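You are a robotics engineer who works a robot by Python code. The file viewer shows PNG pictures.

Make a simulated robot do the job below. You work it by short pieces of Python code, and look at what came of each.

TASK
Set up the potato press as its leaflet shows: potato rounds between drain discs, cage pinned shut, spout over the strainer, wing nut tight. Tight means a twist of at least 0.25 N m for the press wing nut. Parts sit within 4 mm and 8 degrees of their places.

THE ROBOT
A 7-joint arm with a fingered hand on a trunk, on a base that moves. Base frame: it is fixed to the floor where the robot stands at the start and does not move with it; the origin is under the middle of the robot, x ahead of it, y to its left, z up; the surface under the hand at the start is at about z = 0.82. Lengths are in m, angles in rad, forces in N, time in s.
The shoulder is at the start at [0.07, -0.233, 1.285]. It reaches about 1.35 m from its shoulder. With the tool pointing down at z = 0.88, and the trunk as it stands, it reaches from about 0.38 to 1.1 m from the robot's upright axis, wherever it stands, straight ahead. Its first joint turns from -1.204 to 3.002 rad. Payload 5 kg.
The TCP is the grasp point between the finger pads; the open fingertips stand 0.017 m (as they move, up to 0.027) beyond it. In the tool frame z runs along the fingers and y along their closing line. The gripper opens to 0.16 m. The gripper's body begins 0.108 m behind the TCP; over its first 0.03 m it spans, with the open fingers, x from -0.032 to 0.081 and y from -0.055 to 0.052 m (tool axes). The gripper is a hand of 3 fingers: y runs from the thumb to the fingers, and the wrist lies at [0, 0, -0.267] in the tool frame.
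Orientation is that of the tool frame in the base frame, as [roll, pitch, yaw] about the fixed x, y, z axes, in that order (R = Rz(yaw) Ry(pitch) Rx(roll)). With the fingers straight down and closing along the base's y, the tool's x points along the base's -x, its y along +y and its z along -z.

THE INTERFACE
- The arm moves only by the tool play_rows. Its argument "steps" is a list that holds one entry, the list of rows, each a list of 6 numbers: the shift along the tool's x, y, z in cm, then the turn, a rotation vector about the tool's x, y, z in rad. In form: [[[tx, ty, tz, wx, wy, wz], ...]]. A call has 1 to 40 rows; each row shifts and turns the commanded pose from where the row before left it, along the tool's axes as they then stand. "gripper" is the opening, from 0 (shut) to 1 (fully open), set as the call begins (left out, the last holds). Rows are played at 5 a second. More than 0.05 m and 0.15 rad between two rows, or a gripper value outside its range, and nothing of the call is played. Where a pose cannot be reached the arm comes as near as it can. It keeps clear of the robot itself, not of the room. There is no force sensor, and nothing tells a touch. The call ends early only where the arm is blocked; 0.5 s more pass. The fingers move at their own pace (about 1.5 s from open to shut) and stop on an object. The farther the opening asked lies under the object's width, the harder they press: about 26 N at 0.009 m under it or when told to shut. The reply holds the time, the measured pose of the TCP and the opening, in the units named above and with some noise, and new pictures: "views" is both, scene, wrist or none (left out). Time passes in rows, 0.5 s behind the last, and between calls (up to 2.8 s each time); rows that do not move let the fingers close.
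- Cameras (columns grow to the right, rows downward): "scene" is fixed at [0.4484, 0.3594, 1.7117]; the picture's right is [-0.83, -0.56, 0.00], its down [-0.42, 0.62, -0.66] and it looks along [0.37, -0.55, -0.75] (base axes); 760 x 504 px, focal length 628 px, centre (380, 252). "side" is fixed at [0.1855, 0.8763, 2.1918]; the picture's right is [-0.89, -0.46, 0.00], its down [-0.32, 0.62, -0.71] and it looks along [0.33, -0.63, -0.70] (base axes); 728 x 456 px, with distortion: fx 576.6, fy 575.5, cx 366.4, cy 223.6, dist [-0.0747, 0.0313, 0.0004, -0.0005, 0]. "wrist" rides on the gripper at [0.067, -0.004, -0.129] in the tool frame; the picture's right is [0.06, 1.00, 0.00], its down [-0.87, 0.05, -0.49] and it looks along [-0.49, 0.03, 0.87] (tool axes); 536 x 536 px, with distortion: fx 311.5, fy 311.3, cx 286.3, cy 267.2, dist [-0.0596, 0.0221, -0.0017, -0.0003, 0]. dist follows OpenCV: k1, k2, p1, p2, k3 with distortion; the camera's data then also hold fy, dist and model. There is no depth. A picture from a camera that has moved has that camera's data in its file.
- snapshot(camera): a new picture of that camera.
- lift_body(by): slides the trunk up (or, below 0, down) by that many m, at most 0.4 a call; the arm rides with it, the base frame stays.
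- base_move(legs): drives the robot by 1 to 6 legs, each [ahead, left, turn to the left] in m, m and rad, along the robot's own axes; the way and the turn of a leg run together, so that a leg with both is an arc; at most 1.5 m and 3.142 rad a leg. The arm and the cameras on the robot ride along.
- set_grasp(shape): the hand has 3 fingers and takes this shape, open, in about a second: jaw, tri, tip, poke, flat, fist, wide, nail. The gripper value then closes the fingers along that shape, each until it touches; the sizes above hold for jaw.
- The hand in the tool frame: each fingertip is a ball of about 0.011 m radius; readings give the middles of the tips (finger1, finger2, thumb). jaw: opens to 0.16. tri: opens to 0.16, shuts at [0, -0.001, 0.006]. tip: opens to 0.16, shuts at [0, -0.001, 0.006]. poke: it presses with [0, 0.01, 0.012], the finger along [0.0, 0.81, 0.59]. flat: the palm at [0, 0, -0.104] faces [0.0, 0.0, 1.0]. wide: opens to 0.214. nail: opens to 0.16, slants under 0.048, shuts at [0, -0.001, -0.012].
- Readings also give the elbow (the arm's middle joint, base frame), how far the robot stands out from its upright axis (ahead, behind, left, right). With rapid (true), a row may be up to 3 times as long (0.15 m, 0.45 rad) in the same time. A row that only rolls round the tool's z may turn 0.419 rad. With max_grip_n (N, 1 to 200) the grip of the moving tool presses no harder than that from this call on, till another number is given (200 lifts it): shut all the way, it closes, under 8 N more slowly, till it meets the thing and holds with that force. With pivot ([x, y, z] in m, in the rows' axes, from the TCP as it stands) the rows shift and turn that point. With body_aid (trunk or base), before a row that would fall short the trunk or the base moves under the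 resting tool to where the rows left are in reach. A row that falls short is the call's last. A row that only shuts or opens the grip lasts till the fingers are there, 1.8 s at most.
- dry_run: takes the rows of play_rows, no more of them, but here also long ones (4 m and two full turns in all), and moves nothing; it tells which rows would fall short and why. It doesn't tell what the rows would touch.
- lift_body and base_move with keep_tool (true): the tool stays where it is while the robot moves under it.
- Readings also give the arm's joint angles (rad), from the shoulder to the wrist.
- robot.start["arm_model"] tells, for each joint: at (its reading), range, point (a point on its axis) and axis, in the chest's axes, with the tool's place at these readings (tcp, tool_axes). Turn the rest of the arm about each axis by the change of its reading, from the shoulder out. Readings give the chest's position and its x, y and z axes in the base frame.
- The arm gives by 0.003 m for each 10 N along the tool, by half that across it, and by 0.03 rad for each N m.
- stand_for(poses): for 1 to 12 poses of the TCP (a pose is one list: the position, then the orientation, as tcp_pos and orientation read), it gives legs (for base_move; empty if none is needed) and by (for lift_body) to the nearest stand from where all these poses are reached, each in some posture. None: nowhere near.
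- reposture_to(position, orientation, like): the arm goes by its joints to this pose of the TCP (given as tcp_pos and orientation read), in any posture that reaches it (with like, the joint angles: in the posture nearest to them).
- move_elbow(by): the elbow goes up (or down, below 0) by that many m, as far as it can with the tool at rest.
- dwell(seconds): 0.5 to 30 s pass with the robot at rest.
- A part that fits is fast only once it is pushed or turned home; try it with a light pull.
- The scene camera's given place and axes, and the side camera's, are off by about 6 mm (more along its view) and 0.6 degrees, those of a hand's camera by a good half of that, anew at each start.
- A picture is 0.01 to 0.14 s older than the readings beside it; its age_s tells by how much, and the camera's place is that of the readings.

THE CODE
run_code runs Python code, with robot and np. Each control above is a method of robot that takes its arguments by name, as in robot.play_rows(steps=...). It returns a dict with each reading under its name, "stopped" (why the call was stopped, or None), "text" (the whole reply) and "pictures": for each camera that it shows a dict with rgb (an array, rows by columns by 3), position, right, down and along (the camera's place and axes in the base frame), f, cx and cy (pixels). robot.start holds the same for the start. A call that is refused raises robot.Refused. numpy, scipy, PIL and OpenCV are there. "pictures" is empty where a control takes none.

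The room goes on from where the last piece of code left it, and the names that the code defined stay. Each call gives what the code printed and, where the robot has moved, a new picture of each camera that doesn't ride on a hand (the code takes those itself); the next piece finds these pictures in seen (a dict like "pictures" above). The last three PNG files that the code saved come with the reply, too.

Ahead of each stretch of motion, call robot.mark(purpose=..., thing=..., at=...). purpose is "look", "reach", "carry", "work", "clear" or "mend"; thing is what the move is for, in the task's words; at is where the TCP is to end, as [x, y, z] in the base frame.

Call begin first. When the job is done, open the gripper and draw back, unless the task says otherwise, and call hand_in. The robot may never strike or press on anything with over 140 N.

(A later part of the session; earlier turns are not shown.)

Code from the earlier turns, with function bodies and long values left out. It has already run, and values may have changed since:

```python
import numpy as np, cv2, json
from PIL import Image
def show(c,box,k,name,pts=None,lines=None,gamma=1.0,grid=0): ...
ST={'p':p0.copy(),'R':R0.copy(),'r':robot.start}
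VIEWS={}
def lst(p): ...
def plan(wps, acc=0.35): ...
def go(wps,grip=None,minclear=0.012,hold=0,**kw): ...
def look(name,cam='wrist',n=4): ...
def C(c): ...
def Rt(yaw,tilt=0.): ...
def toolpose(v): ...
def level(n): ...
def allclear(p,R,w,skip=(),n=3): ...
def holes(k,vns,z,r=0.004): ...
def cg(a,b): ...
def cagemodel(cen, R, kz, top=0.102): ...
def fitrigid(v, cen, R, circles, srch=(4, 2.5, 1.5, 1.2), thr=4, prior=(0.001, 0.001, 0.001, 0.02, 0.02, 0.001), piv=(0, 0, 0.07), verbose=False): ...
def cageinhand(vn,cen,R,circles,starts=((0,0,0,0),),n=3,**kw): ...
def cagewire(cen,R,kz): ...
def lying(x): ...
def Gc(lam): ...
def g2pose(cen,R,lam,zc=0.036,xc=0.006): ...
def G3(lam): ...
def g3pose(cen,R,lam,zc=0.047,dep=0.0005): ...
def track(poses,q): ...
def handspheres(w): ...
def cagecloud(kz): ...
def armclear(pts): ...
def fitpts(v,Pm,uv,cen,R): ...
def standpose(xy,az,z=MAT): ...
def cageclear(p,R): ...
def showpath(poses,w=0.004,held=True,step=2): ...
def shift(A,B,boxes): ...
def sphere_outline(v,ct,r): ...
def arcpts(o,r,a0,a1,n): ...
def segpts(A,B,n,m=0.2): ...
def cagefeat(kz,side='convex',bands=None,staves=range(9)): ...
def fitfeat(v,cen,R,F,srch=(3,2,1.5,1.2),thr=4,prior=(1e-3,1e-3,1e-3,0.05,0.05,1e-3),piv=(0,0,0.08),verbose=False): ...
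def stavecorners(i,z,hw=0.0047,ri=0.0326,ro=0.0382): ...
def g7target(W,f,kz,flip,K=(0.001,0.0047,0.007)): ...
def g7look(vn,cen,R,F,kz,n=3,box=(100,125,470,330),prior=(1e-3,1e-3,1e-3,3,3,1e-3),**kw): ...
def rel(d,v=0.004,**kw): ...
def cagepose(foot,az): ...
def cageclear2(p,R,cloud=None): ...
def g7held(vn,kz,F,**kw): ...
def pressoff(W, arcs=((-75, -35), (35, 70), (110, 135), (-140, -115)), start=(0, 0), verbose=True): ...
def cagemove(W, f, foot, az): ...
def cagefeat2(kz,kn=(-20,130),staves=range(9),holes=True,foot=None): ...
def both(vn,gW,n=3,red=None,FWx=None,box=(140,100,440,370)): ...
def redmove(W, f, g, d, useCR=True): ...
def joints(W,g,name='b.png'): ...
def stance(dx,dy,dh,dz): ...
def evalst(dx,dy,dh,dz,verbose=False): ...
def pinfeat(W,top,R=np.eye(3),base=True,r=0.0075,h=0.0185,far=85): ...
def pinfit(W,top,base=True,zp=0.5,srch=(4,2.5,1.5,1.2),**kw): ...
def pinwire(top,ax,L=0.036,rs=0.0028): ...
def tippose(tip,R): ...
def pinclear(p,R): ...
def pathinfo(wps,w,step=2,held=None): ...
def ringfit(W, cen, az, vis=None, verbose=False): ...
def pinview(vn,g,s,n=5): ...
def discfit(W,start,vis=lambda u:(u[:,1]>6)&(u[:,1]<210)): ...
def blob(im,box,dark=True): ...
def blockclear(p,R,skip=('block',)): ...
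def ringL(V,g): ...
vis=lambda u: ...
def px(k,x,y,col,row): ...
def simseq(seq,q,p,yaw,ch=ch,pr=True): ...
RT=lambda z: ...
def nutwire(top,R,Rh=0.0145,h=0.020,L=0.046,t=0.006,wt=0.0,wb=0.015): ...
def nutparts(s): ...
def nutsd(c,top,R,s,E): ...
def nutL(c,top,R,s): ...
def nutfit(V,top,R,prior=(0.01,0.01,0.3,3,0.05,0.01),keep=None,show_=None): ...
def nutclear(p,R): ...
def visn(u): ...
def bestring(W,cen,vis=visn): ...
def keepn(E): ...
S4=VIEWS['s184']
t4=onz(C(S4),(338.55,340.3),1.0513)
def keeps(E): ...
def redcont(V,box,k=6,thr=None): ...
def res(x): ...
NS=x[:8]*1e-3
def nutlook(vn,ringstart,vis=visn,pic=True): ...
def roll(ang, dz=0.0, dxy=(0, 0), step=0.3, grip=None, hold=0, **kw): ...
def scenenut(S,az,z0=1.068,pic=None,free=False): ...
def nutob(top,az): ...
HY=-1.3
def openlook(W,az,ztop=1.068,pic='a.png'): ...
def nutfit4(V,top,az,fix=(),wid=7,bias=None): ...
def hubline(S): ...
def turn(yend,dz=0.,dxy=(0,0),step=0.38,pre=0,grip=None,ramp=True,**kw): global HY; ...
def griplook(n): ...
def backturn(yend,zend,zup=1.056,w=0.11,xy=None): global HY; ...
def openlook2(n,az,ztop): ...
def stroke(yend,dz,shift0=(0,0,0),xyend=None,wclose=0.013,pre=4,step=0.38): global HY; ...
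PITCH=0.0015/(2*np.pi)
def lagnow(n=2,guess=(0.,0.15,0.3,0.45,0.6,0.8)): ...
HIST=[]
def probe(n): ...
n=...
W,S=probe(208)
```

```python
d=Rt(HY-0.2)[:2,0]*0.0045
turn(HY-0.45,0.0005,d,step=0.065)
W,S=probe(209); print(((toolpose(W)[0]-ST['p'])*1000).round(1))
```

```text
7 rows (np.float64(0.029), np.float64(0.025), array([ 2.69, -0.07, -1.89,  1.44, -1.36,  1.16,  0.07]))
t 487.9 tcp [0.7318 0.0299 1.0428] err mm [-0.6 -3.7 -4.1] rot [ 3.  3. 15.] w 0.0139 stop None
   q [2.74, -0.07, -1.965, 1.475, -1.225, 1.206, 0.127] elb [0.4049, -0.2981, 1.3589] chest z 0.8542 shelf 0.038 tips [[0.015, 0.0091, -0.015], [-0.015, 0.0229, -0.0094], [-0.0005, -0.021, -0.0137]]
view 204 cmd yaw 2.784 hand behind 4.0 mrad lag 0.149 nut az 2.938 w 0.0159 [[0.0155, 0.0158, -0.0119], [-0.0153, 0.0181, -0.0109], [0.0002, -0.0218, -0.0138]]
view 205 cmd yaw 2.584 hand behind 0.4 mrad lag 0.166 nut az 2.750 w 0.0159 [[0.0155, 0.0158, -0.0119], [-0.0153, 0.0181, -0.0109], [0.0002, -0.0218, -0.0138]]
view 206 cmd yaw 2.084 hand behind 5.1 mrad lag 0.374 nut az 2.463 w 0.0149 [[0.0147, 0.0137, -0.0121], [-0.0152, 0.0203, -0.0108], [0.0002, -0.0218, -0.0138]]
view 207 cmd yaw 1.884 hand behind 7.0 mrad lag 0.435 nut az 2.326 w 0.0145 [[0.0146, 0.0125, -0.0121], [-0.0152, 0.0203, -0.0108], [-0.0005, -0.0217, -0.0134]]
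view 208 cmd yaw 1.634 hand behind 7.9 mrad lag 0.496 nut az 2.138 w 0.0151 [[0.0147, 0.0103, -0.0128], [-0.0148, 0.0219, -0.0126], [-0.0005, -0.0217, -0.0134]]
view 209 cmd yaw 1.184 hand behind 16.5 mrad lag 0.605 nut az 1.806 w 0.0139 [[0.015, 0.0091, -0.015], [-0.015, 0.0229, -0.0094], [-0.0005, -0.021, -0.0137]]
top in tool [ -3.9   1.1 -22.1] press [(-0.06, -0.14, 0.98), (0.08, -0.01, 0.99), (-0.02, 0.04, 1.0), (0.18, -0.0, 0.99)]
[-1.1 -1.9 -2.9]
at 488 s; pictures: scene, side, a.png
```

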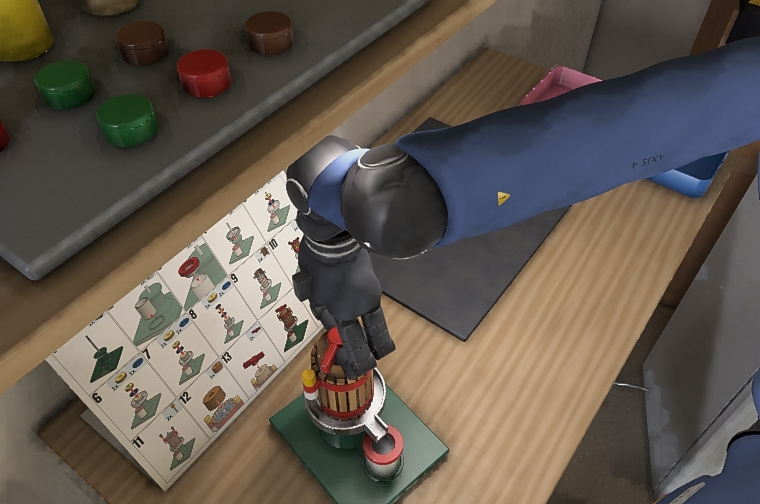

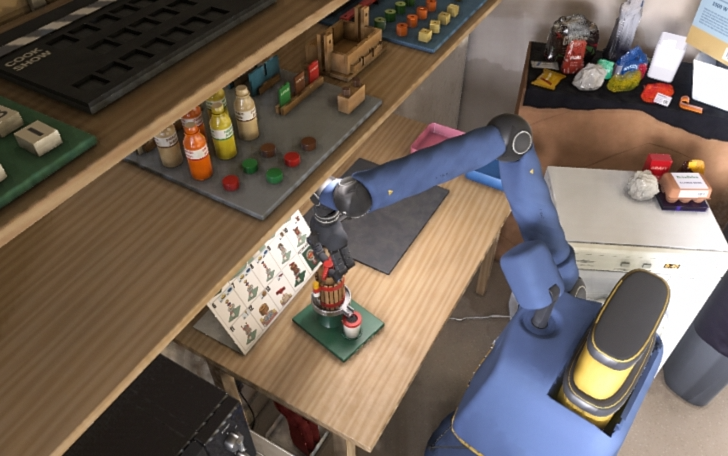

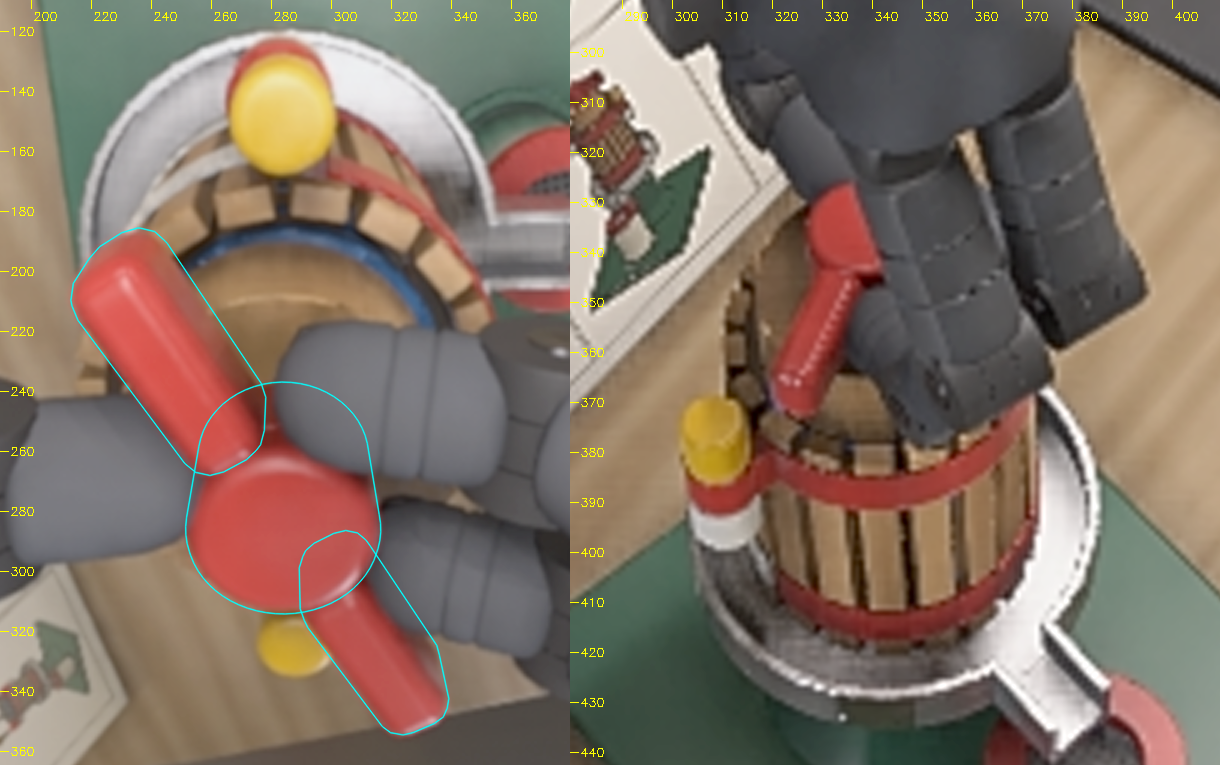

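```python
print([(w,allclear(toolpose(W)[0],ST['R'],w,skip=('nut','rod'),n=1)[0]) for w in (0.03,0.048,0.057,0.065,0.072,0.09,0.11)])
W0=W; S0=S
robot.mark(purpose='clear',thing='press wing nut',at=lst(ST['p']+[0,0,0.006]))
go([(ST['p']+[0,0,0.006],ST['R'],0.004,0)],grip=0.11,hold=3,max_grip_n=200)
W,S=probe(210)
print('cage in wrist picture, loaded vs free:')
for V in (W0,W):
    c=C(V); p,Rw=toolpose(V); n4=nutfit4(V,p+Rw@[-0.004,0.001,-0.02],1.806)
    vis=lambda u:(u[:,1]<215).all() and (nutsd(c,n4['top'],n4['R'],NS,u)>3).all()
    g=bestring(V,[0.7318,0.0357,0.9185],vis); print(round(np.arctan2(g['R'][1,0],g['R'][0,0]),4),g['n'],g['tot'],'nut',round(n4['az'],3),'hand yaw',round(np.arctan2(-Rw[1,0],-Rw[0,0]),4))
```

```text
[(0.03, (4.8, 'block')), (0.048, (7.1, 'block')), (0.057, (5.1, 'block')), (0.065, (6.0, 'block')), (0.072, (8.8, 'wcage')), (0.09, (13.6, 'wcage')), (0.11, (21.1, 'wcage'))]
2 rows; clear (np.float64(0.03), np.float64(0.021), array([ 2.75, -0.08, -1.98,  1.45, -1.23,  1.23,  0.12]), np.float64(0.0))
t 489.3 tcp [0.7336 0.0326 1.0487] err mm [ 1.2 -1.  -4.2] rot [-4.  3. -3.] w 0.1125 stop None
   q [2.751, -0.082, -1.977, 1.457, -1.236, 1.222, 0.124] elb [0.4026, -0.2878, 1.3649] chest z 0.8545 shelf 0.033 tips [[0.0149, 0.0617, 0.0061], [-0.0146, 0.0671, 0.008], [-0.0003, -0.0639, 0.0065]]
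view 205 cmd yaw 2.584 hand behind 0.4 mrad lag 0.166 nut az 2.750 w 0.0159 [[0.0155, 0.0158, -0.0119], [-0.0153, 0.0181, -0.0109], [0.0002, -0.0218, -0.0138]]
view 206 cmd yaw 2.084 hand behind 5.1 mrad lag 0.374 nut az 2.463 w 0.0149 [[0.0147, 0.0137, -0.0121], [-0.0152, 0.0203, -0.0108], [0.0002, -0.0218, -0.0138]]
view 207 cmd yaw 1.884 hand behind 7.0 mrad lag 0.435 nut az 2.326 w 0.0145 [[0.0146, 0.0125, -0.0121], [-0.0152, 0.0203, -0.0108], [-0.0005, -0.0217, -0.0134]]
view 208 cmd yaw 1.634 hand behind 7.9 mrad lag 0.496 nut az 2.138 w 0.0151 [[0.0147, 0.0103, -0.0128], [-0.0148, 0.0219, -0.0126], [-0.0005, -0.0217, -0.0134]]
view 209 cmd yaw 1.184 hand behind 16.5 mrad lag 0.605 nut az 1.806 w 0.0139 [[0.015, 0.0091, -0.015], [-0.015, 0.0229, -0.0094], [-0.0005, -0.021, -0.0137]]
view 210 cmd yaw 1.184 hand behind -2.5 mrad lag 0.639 nut az 1.820 w 0.1125 [[0.0149, 0.0617, 0.0061], [-0.0146, 0.0671, 0.008], [-0.0003, -0.0639, 0.0065]]
top in tool [ -1.3   1.1 -15.7] press [(-0.09, -0.07, 0.96), (0.08, 0.02, 0.99), (-0.0, 0.06, 1.0), (0.23, -0.1, 0.99)]
cage in wrist picture, loaded vs free:
-0.2666 48 52 nut 1.809 hand yaw 1.2008
-0.2546 55 60 nut 1.811 hand yaw 1.1818
at 489 s; pictures: scene, side, a.png
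```

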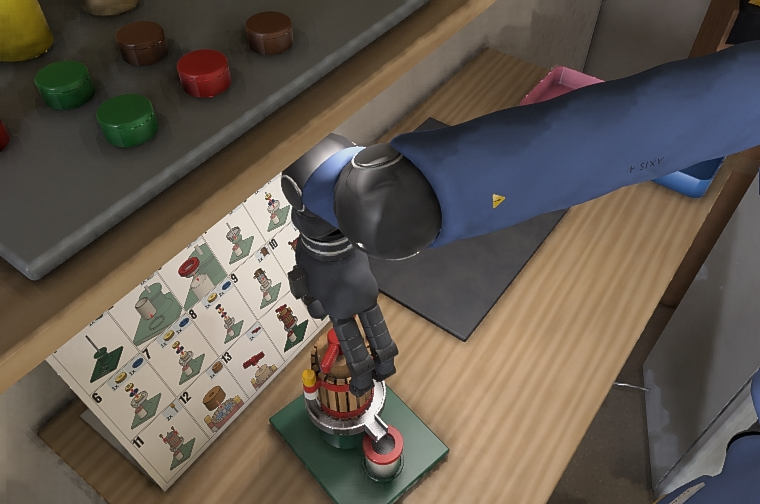

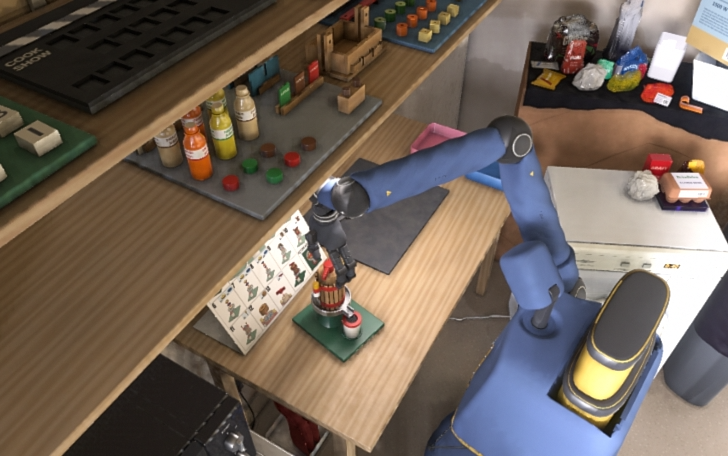

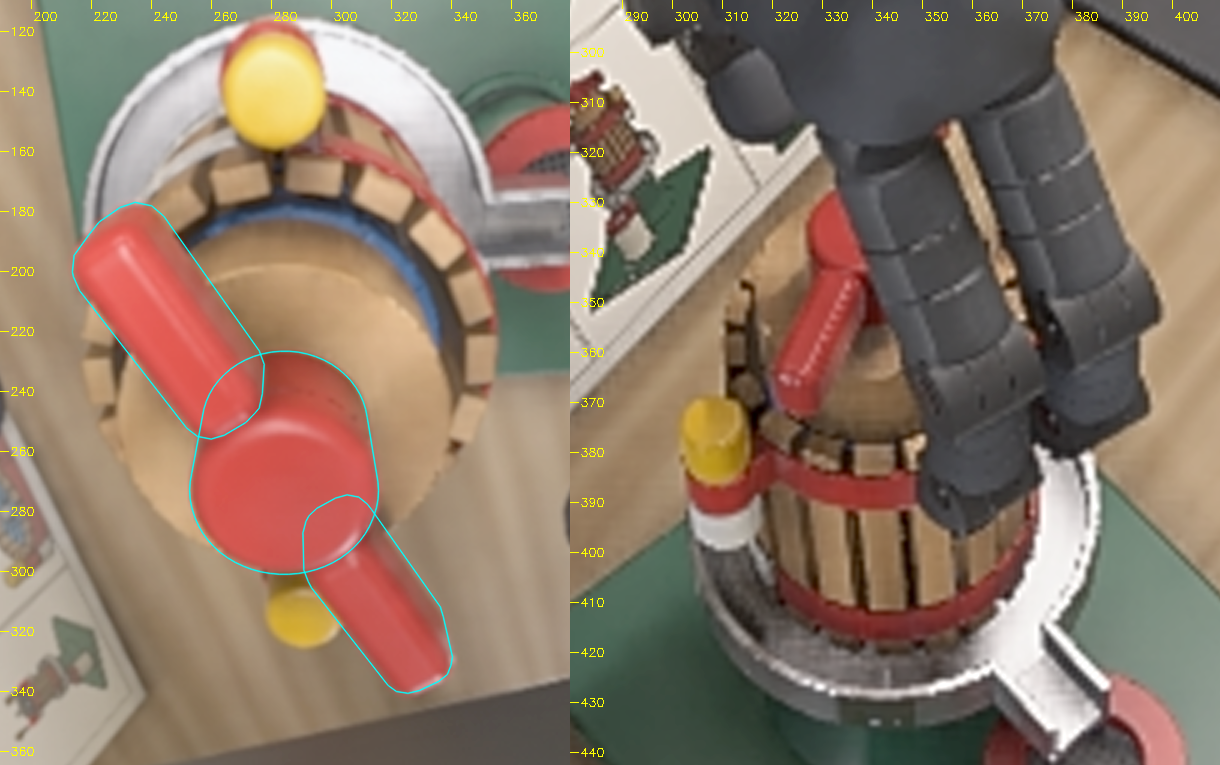

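```python
nutob(np.r_[0.7325,0.036,1.064],1.81)
p0=ST['p'].copy(); R0=ST['R'].copy(); ex=R0[:,0]
end=np.array([0.62,-0.17,1.06])
wps=[(p0+ex*0.085+[0,0,0.004],R0,0.022,0.03),(end,R0,0.035,0)]
pathinfo(wps,0.11,step=1)
cl=min(allclear(a,b,0.11,n=1)[0] for a,b in plan(wps)); print(cl)
if cl[0]>6:
    robot.mark(purpose='clear',thing='press wing nut',at=lst(end)); go(wps)
S=look('s211','scene',n=10); D=look('d211','side',n=10); W=look('w211',n=6)
show(S,(262,290,462,504),5,'a.png',gamma=0.85)
Image.fromarray(W['rgb']).resize((900,900),Image.BICUBIC).save('b.png')
```

```text
0 [0.729 0.025 1.053] [ 2.75 -0.05 -1.98  1.48 -1.24  1.21  0.12] 0.0 sh 0.03 hd 0.053 [(27.3, 'rcage')] 
1 [0.721 0.006 1.054] [ 2.76 -0.01 -1.97  1.52 -1.24  1.2   0.12] 0.0 sh 0.031 hd 0.064 [(25.4, 'nut')] 
2 [ 0.713 -0.014  1.055] [ 2.76  0.03 -1.97  1.57 -1.24  1.19  0.12] 0.0 sh 0.034 hd 0.076 [(30.9, 'nut')] 
3 [ 0.704 -0.034  1.056] [ 2.77  0.06 -1.97  1.61 -1.24  1.19  0.12] 0.0 sh 0.037 hd 0.087 [(44.8, 'nut')] 
4 [ 0.693 -0.055  1.057] [ 2.78  0.11 -1.97  1.65 -1.25  1.18  0.12] 0.0 sh 0.042 hd 0.097 [(60.5, 'pin1')] 
5 [ 0.676 -0.083  1.058] [ 2.8   0.16 -1.96  1.71 -1.25  1.17  0.12] 0.0 sh 0.047 hd 0.111 [(81.3, 'pin1')] 
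6 [ 0.657 -0.113  1.059] [ 2.82  0.22 -1.96  1.77 -1.26  1.17  0.11] 0.0 sh 0.054 hd 0.124 [(108.8, 'pin1')] 
7 [ 0.641 -0.138  1.059] [ 2.84  0.27 -1.97  1.82 -1.27  1.17  0.1 ] 0.0 sh 0.059 hd 0.134 [(134.6, 'pin1')] 
8 [ 0.629 -0.155  1.06 ] [ 2.85  0.3  -1.98  1.85 -1.28  1.17  0.09] 0.0 sh 0.063 hd 0.141 [(153.7, 'pin1')] 
9 [ 0.622 -0.166  1.06 ] [ 2.86  0.32 -1.98  1.87 -1.28  1.17  0.08] 0.0 sh 0.066 hd 0.144 [(165.5, 'pin1')] 
10 [ 0.62 -0.17  1.06] [ 2.87  0.33 -1.98  1.87 -1.29  1.17  0.08] 0.0 sh 0.067 hd 0.146 [(169.7, 'pin1')] 
(np.float64(0.03), np.float64(0.021), array([ 2.87,  0.32, -1.97,  1.87, -1.29,  1.18,  0.09]), np.float64(0.0))
every row is in reach
fingertips at the last pose, as now bent (base frame): [[0.558, -0.161, 1.052], [0.565, -0.132, 1.051], [0.68, -0.195, 1.052]]
(25.4, 'nut')
11 rows; clear (np.float64(0.03), np.float64(0.021), array([ 2.87,  0.32, -1.97,  1.87, -1.29,  1.18,  0.09]), np.float64(0.0))
t 491.9 tcp [ 0.6189 -0.1717  1.0579] err mm [-1.1 -1.7 -2.1] rot [-2.  3. -3.] w 0.1096 stop None
   q [2.868, 0.312, -1.976, 1.871, -1.279, 1.176, 0.098] elb [0.2942, -0.4956, 1.3785] chest z 0.8546 shelf 0.069 tips [[0.0145, 0.0652, 0.0072], [-0.0153, 0.0667, 0.0057], [0.0, -0.0664, 0.005]]
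at 492 s; pictures: scene, side, a.png, b.png
```

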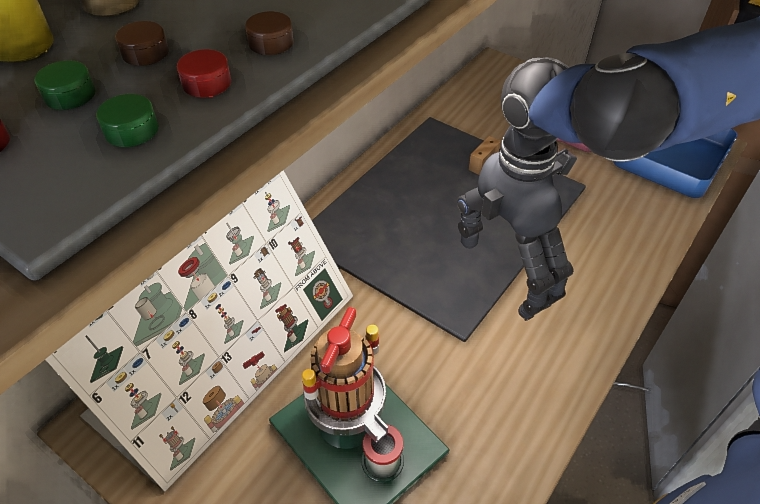

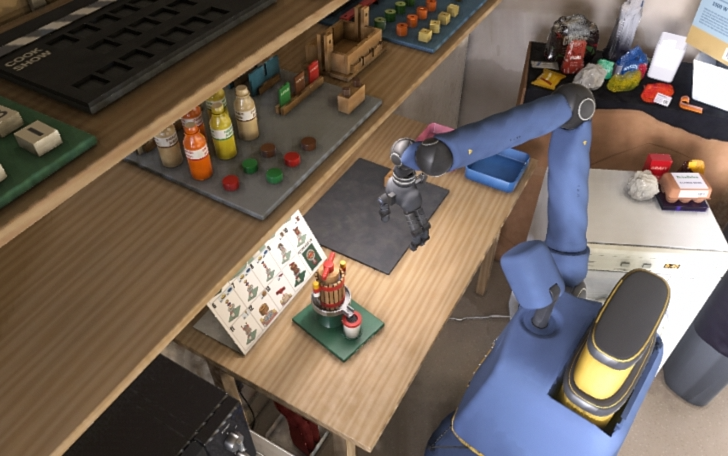

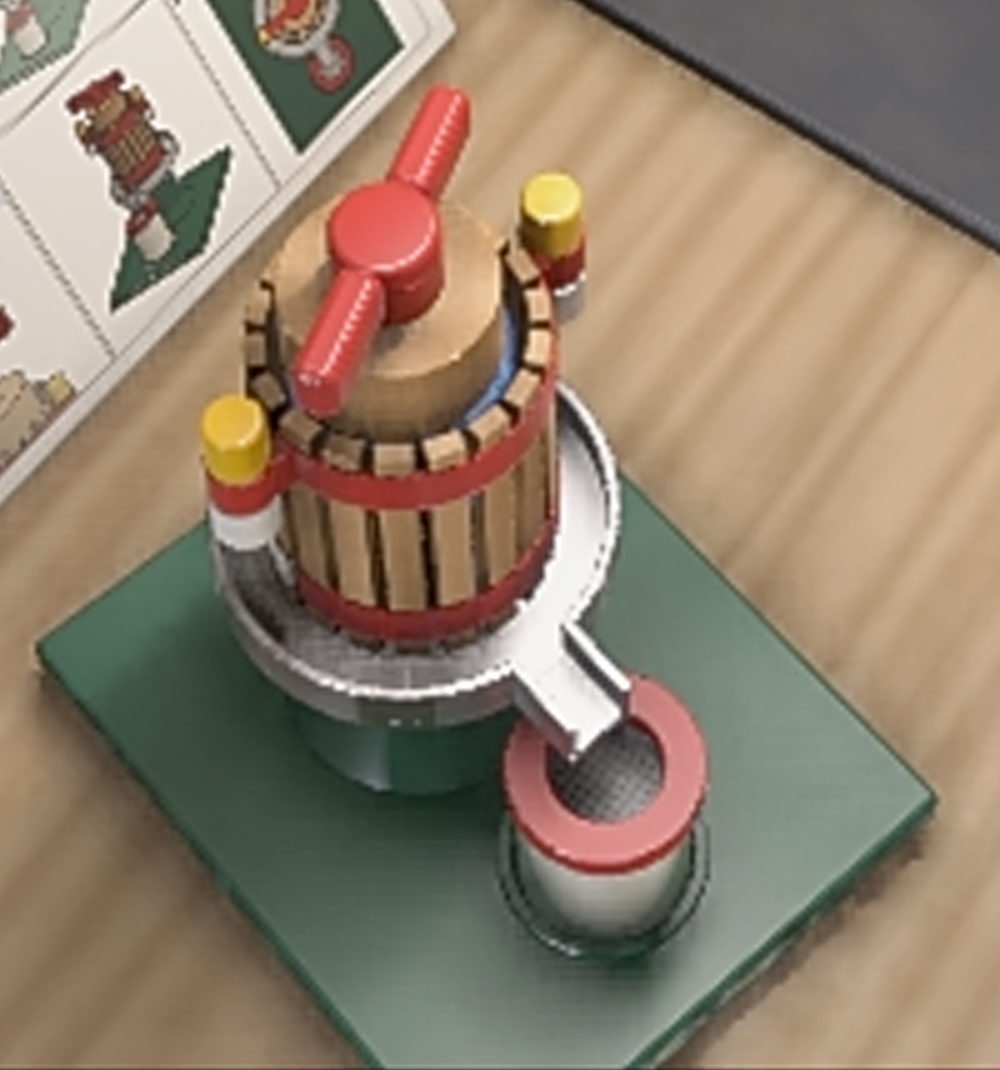

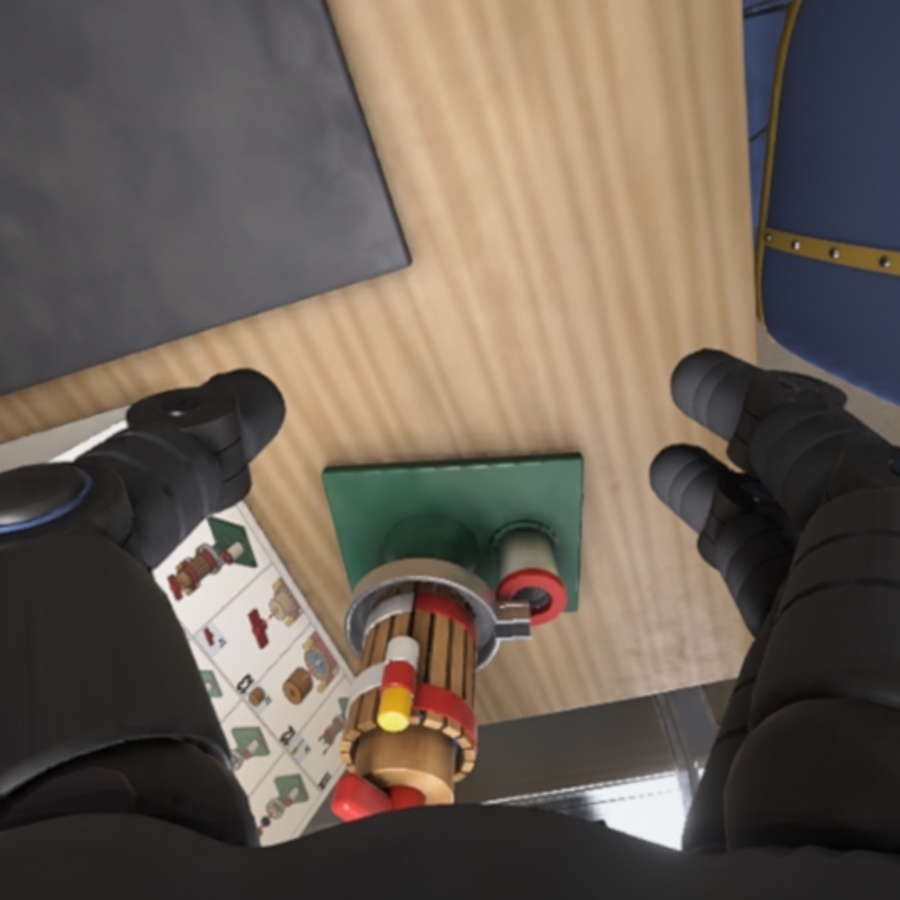

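```python
print('since before the nut:',dict(zip(('cage','spout+strainer','left pin','right pin','base corner'),shift(S4,S,[(322,385,368,418),(362,412,405,480),(300,368,317,400),(364,322,380,352),(420,430,452,470)]))))
print('block edge',shift(VIEWS['s201'],S,[(344,352,362,368)]),'hub glint',hubline(S))
f=nutfit4(S,np.r_[t4[:2],1.063],1.81,fix=(0,1),wid=2.5,bias=-0.15); print('nut',f['top'],f['bot'],round(f['az'],3),f['n'],f['tot'])
c=C(W); a=show(W,(195,305,350,495),5,None,gamma=0.75)
Image.fromarray(a).save('a.png')
A=VIEWS['s0']['rgb']; B=S['rgb']; A2=VIEWS['d0']['rgb']; B2=D['rgb']
pad=lambda im:cv2.copyMakeBorder(im,0,0,0,760-im.shape[1],cv2.BORDER_CONSTANT)
Image.fromarray(np.vstack([np.hstack([A,B]),np.hstack([pad(A2),pad(B2)])])).save('b.png')
print('leaflet, shelf things, bin, base:',shift(VIEWS['s0'],S,[(120,300,280,440),(30,20,300,150),(640,150,730,195),(420,430,452,470)]))
```

```text
since before the nut: {'cage': (-0.09, 0.02, 0.99), 'spout+strainer': (-0.02, 0.14, 0.99), 'left pin': (-0.29, 0.11, 0.98), 'right pin': (-0.09, 0.11, 0.99), 'base corner': (-0.3, 0.17, 0.99)}
block edge [(-0.15, 0.18, 0.97)] hub glint (array([341.94, 341.23, 340.88, 339.92]), 340.99)
nut [0.733  0.036  1.0645] [0.733  0.036  1.0405] 1.82 142 154
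leaflet, shelf things, bin, base: [(0.01, -0.01, 1.0), (0.21, 0.2, 0.99), (-0.16, -0.12, 0.89), (-0.32, 0.17, 0.99)]
at 492 s; pictures: a.png, b.png
```

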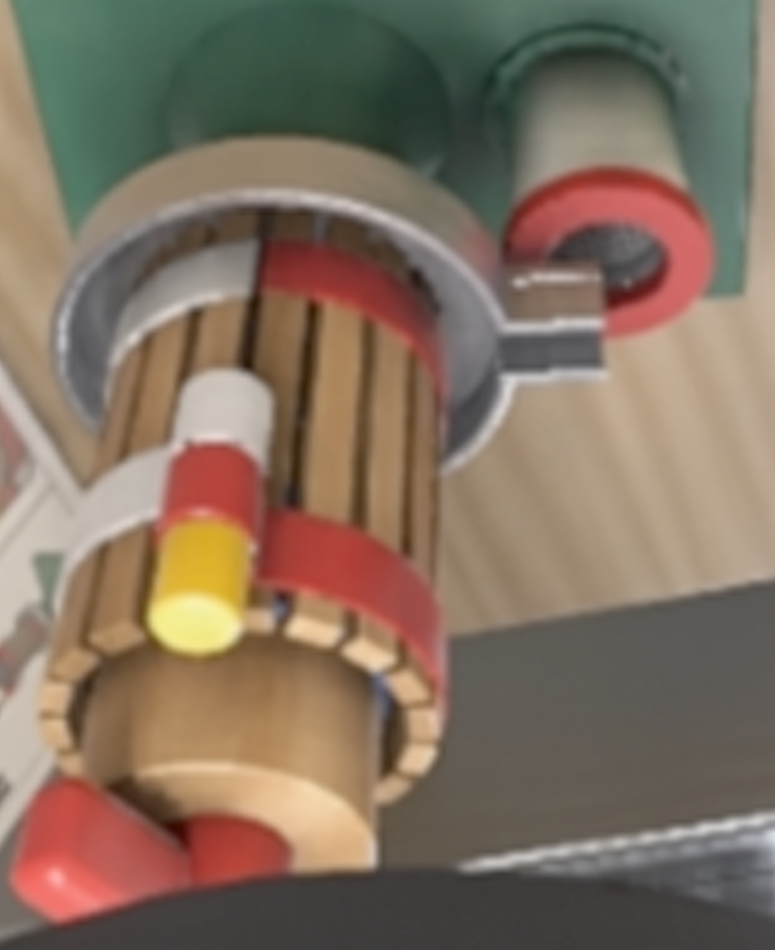

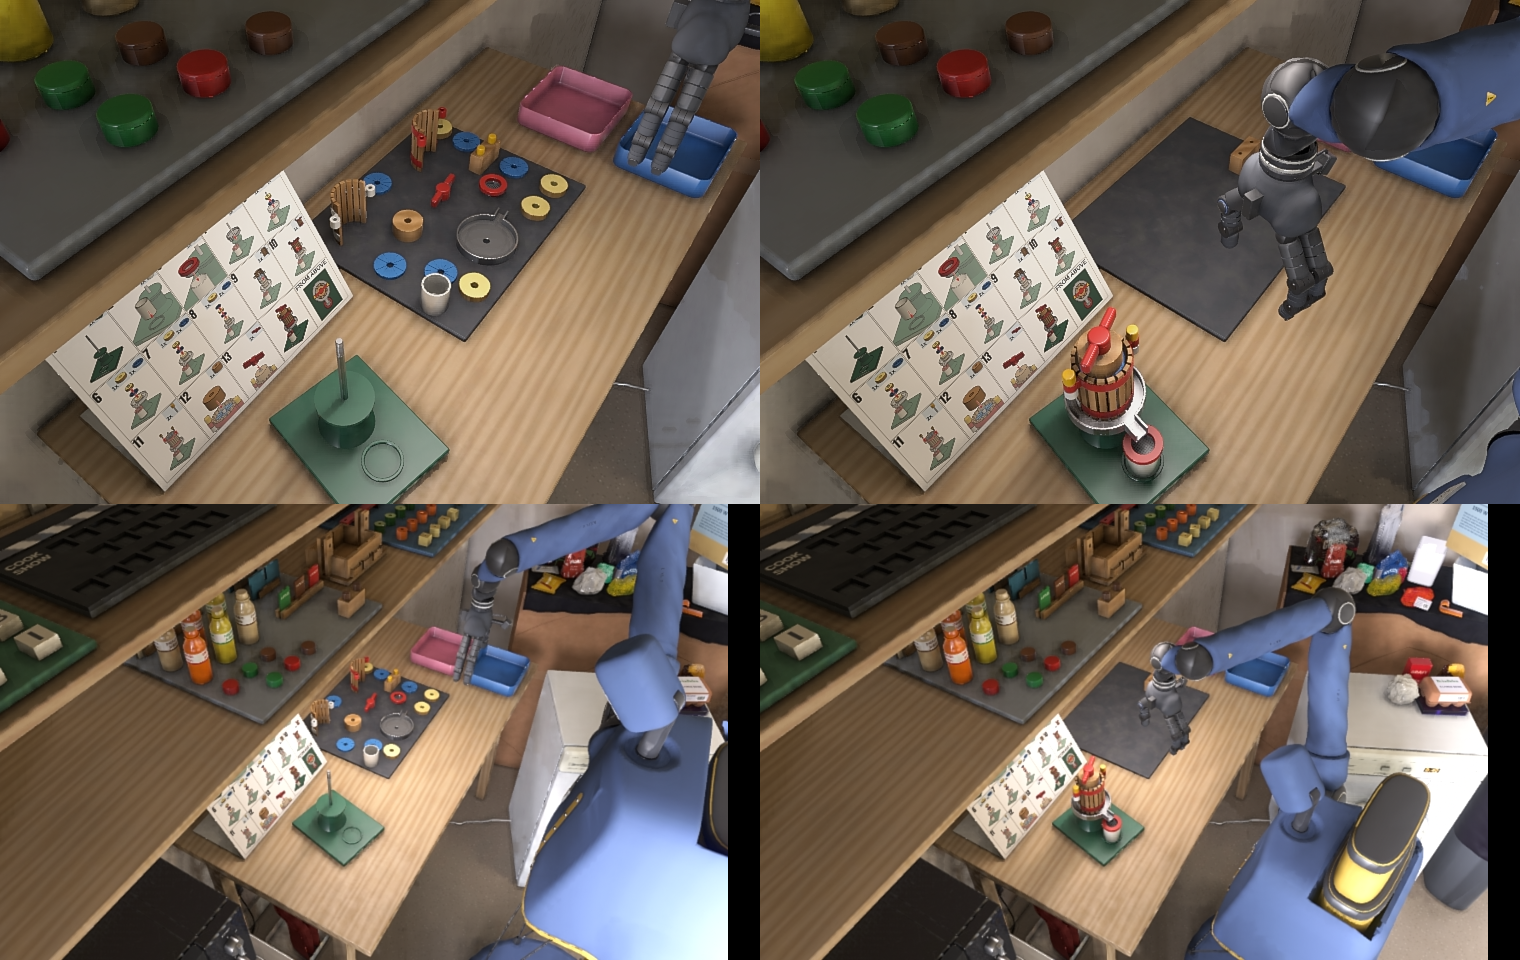

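Request:
hand_in()

```text
Handed in.
```

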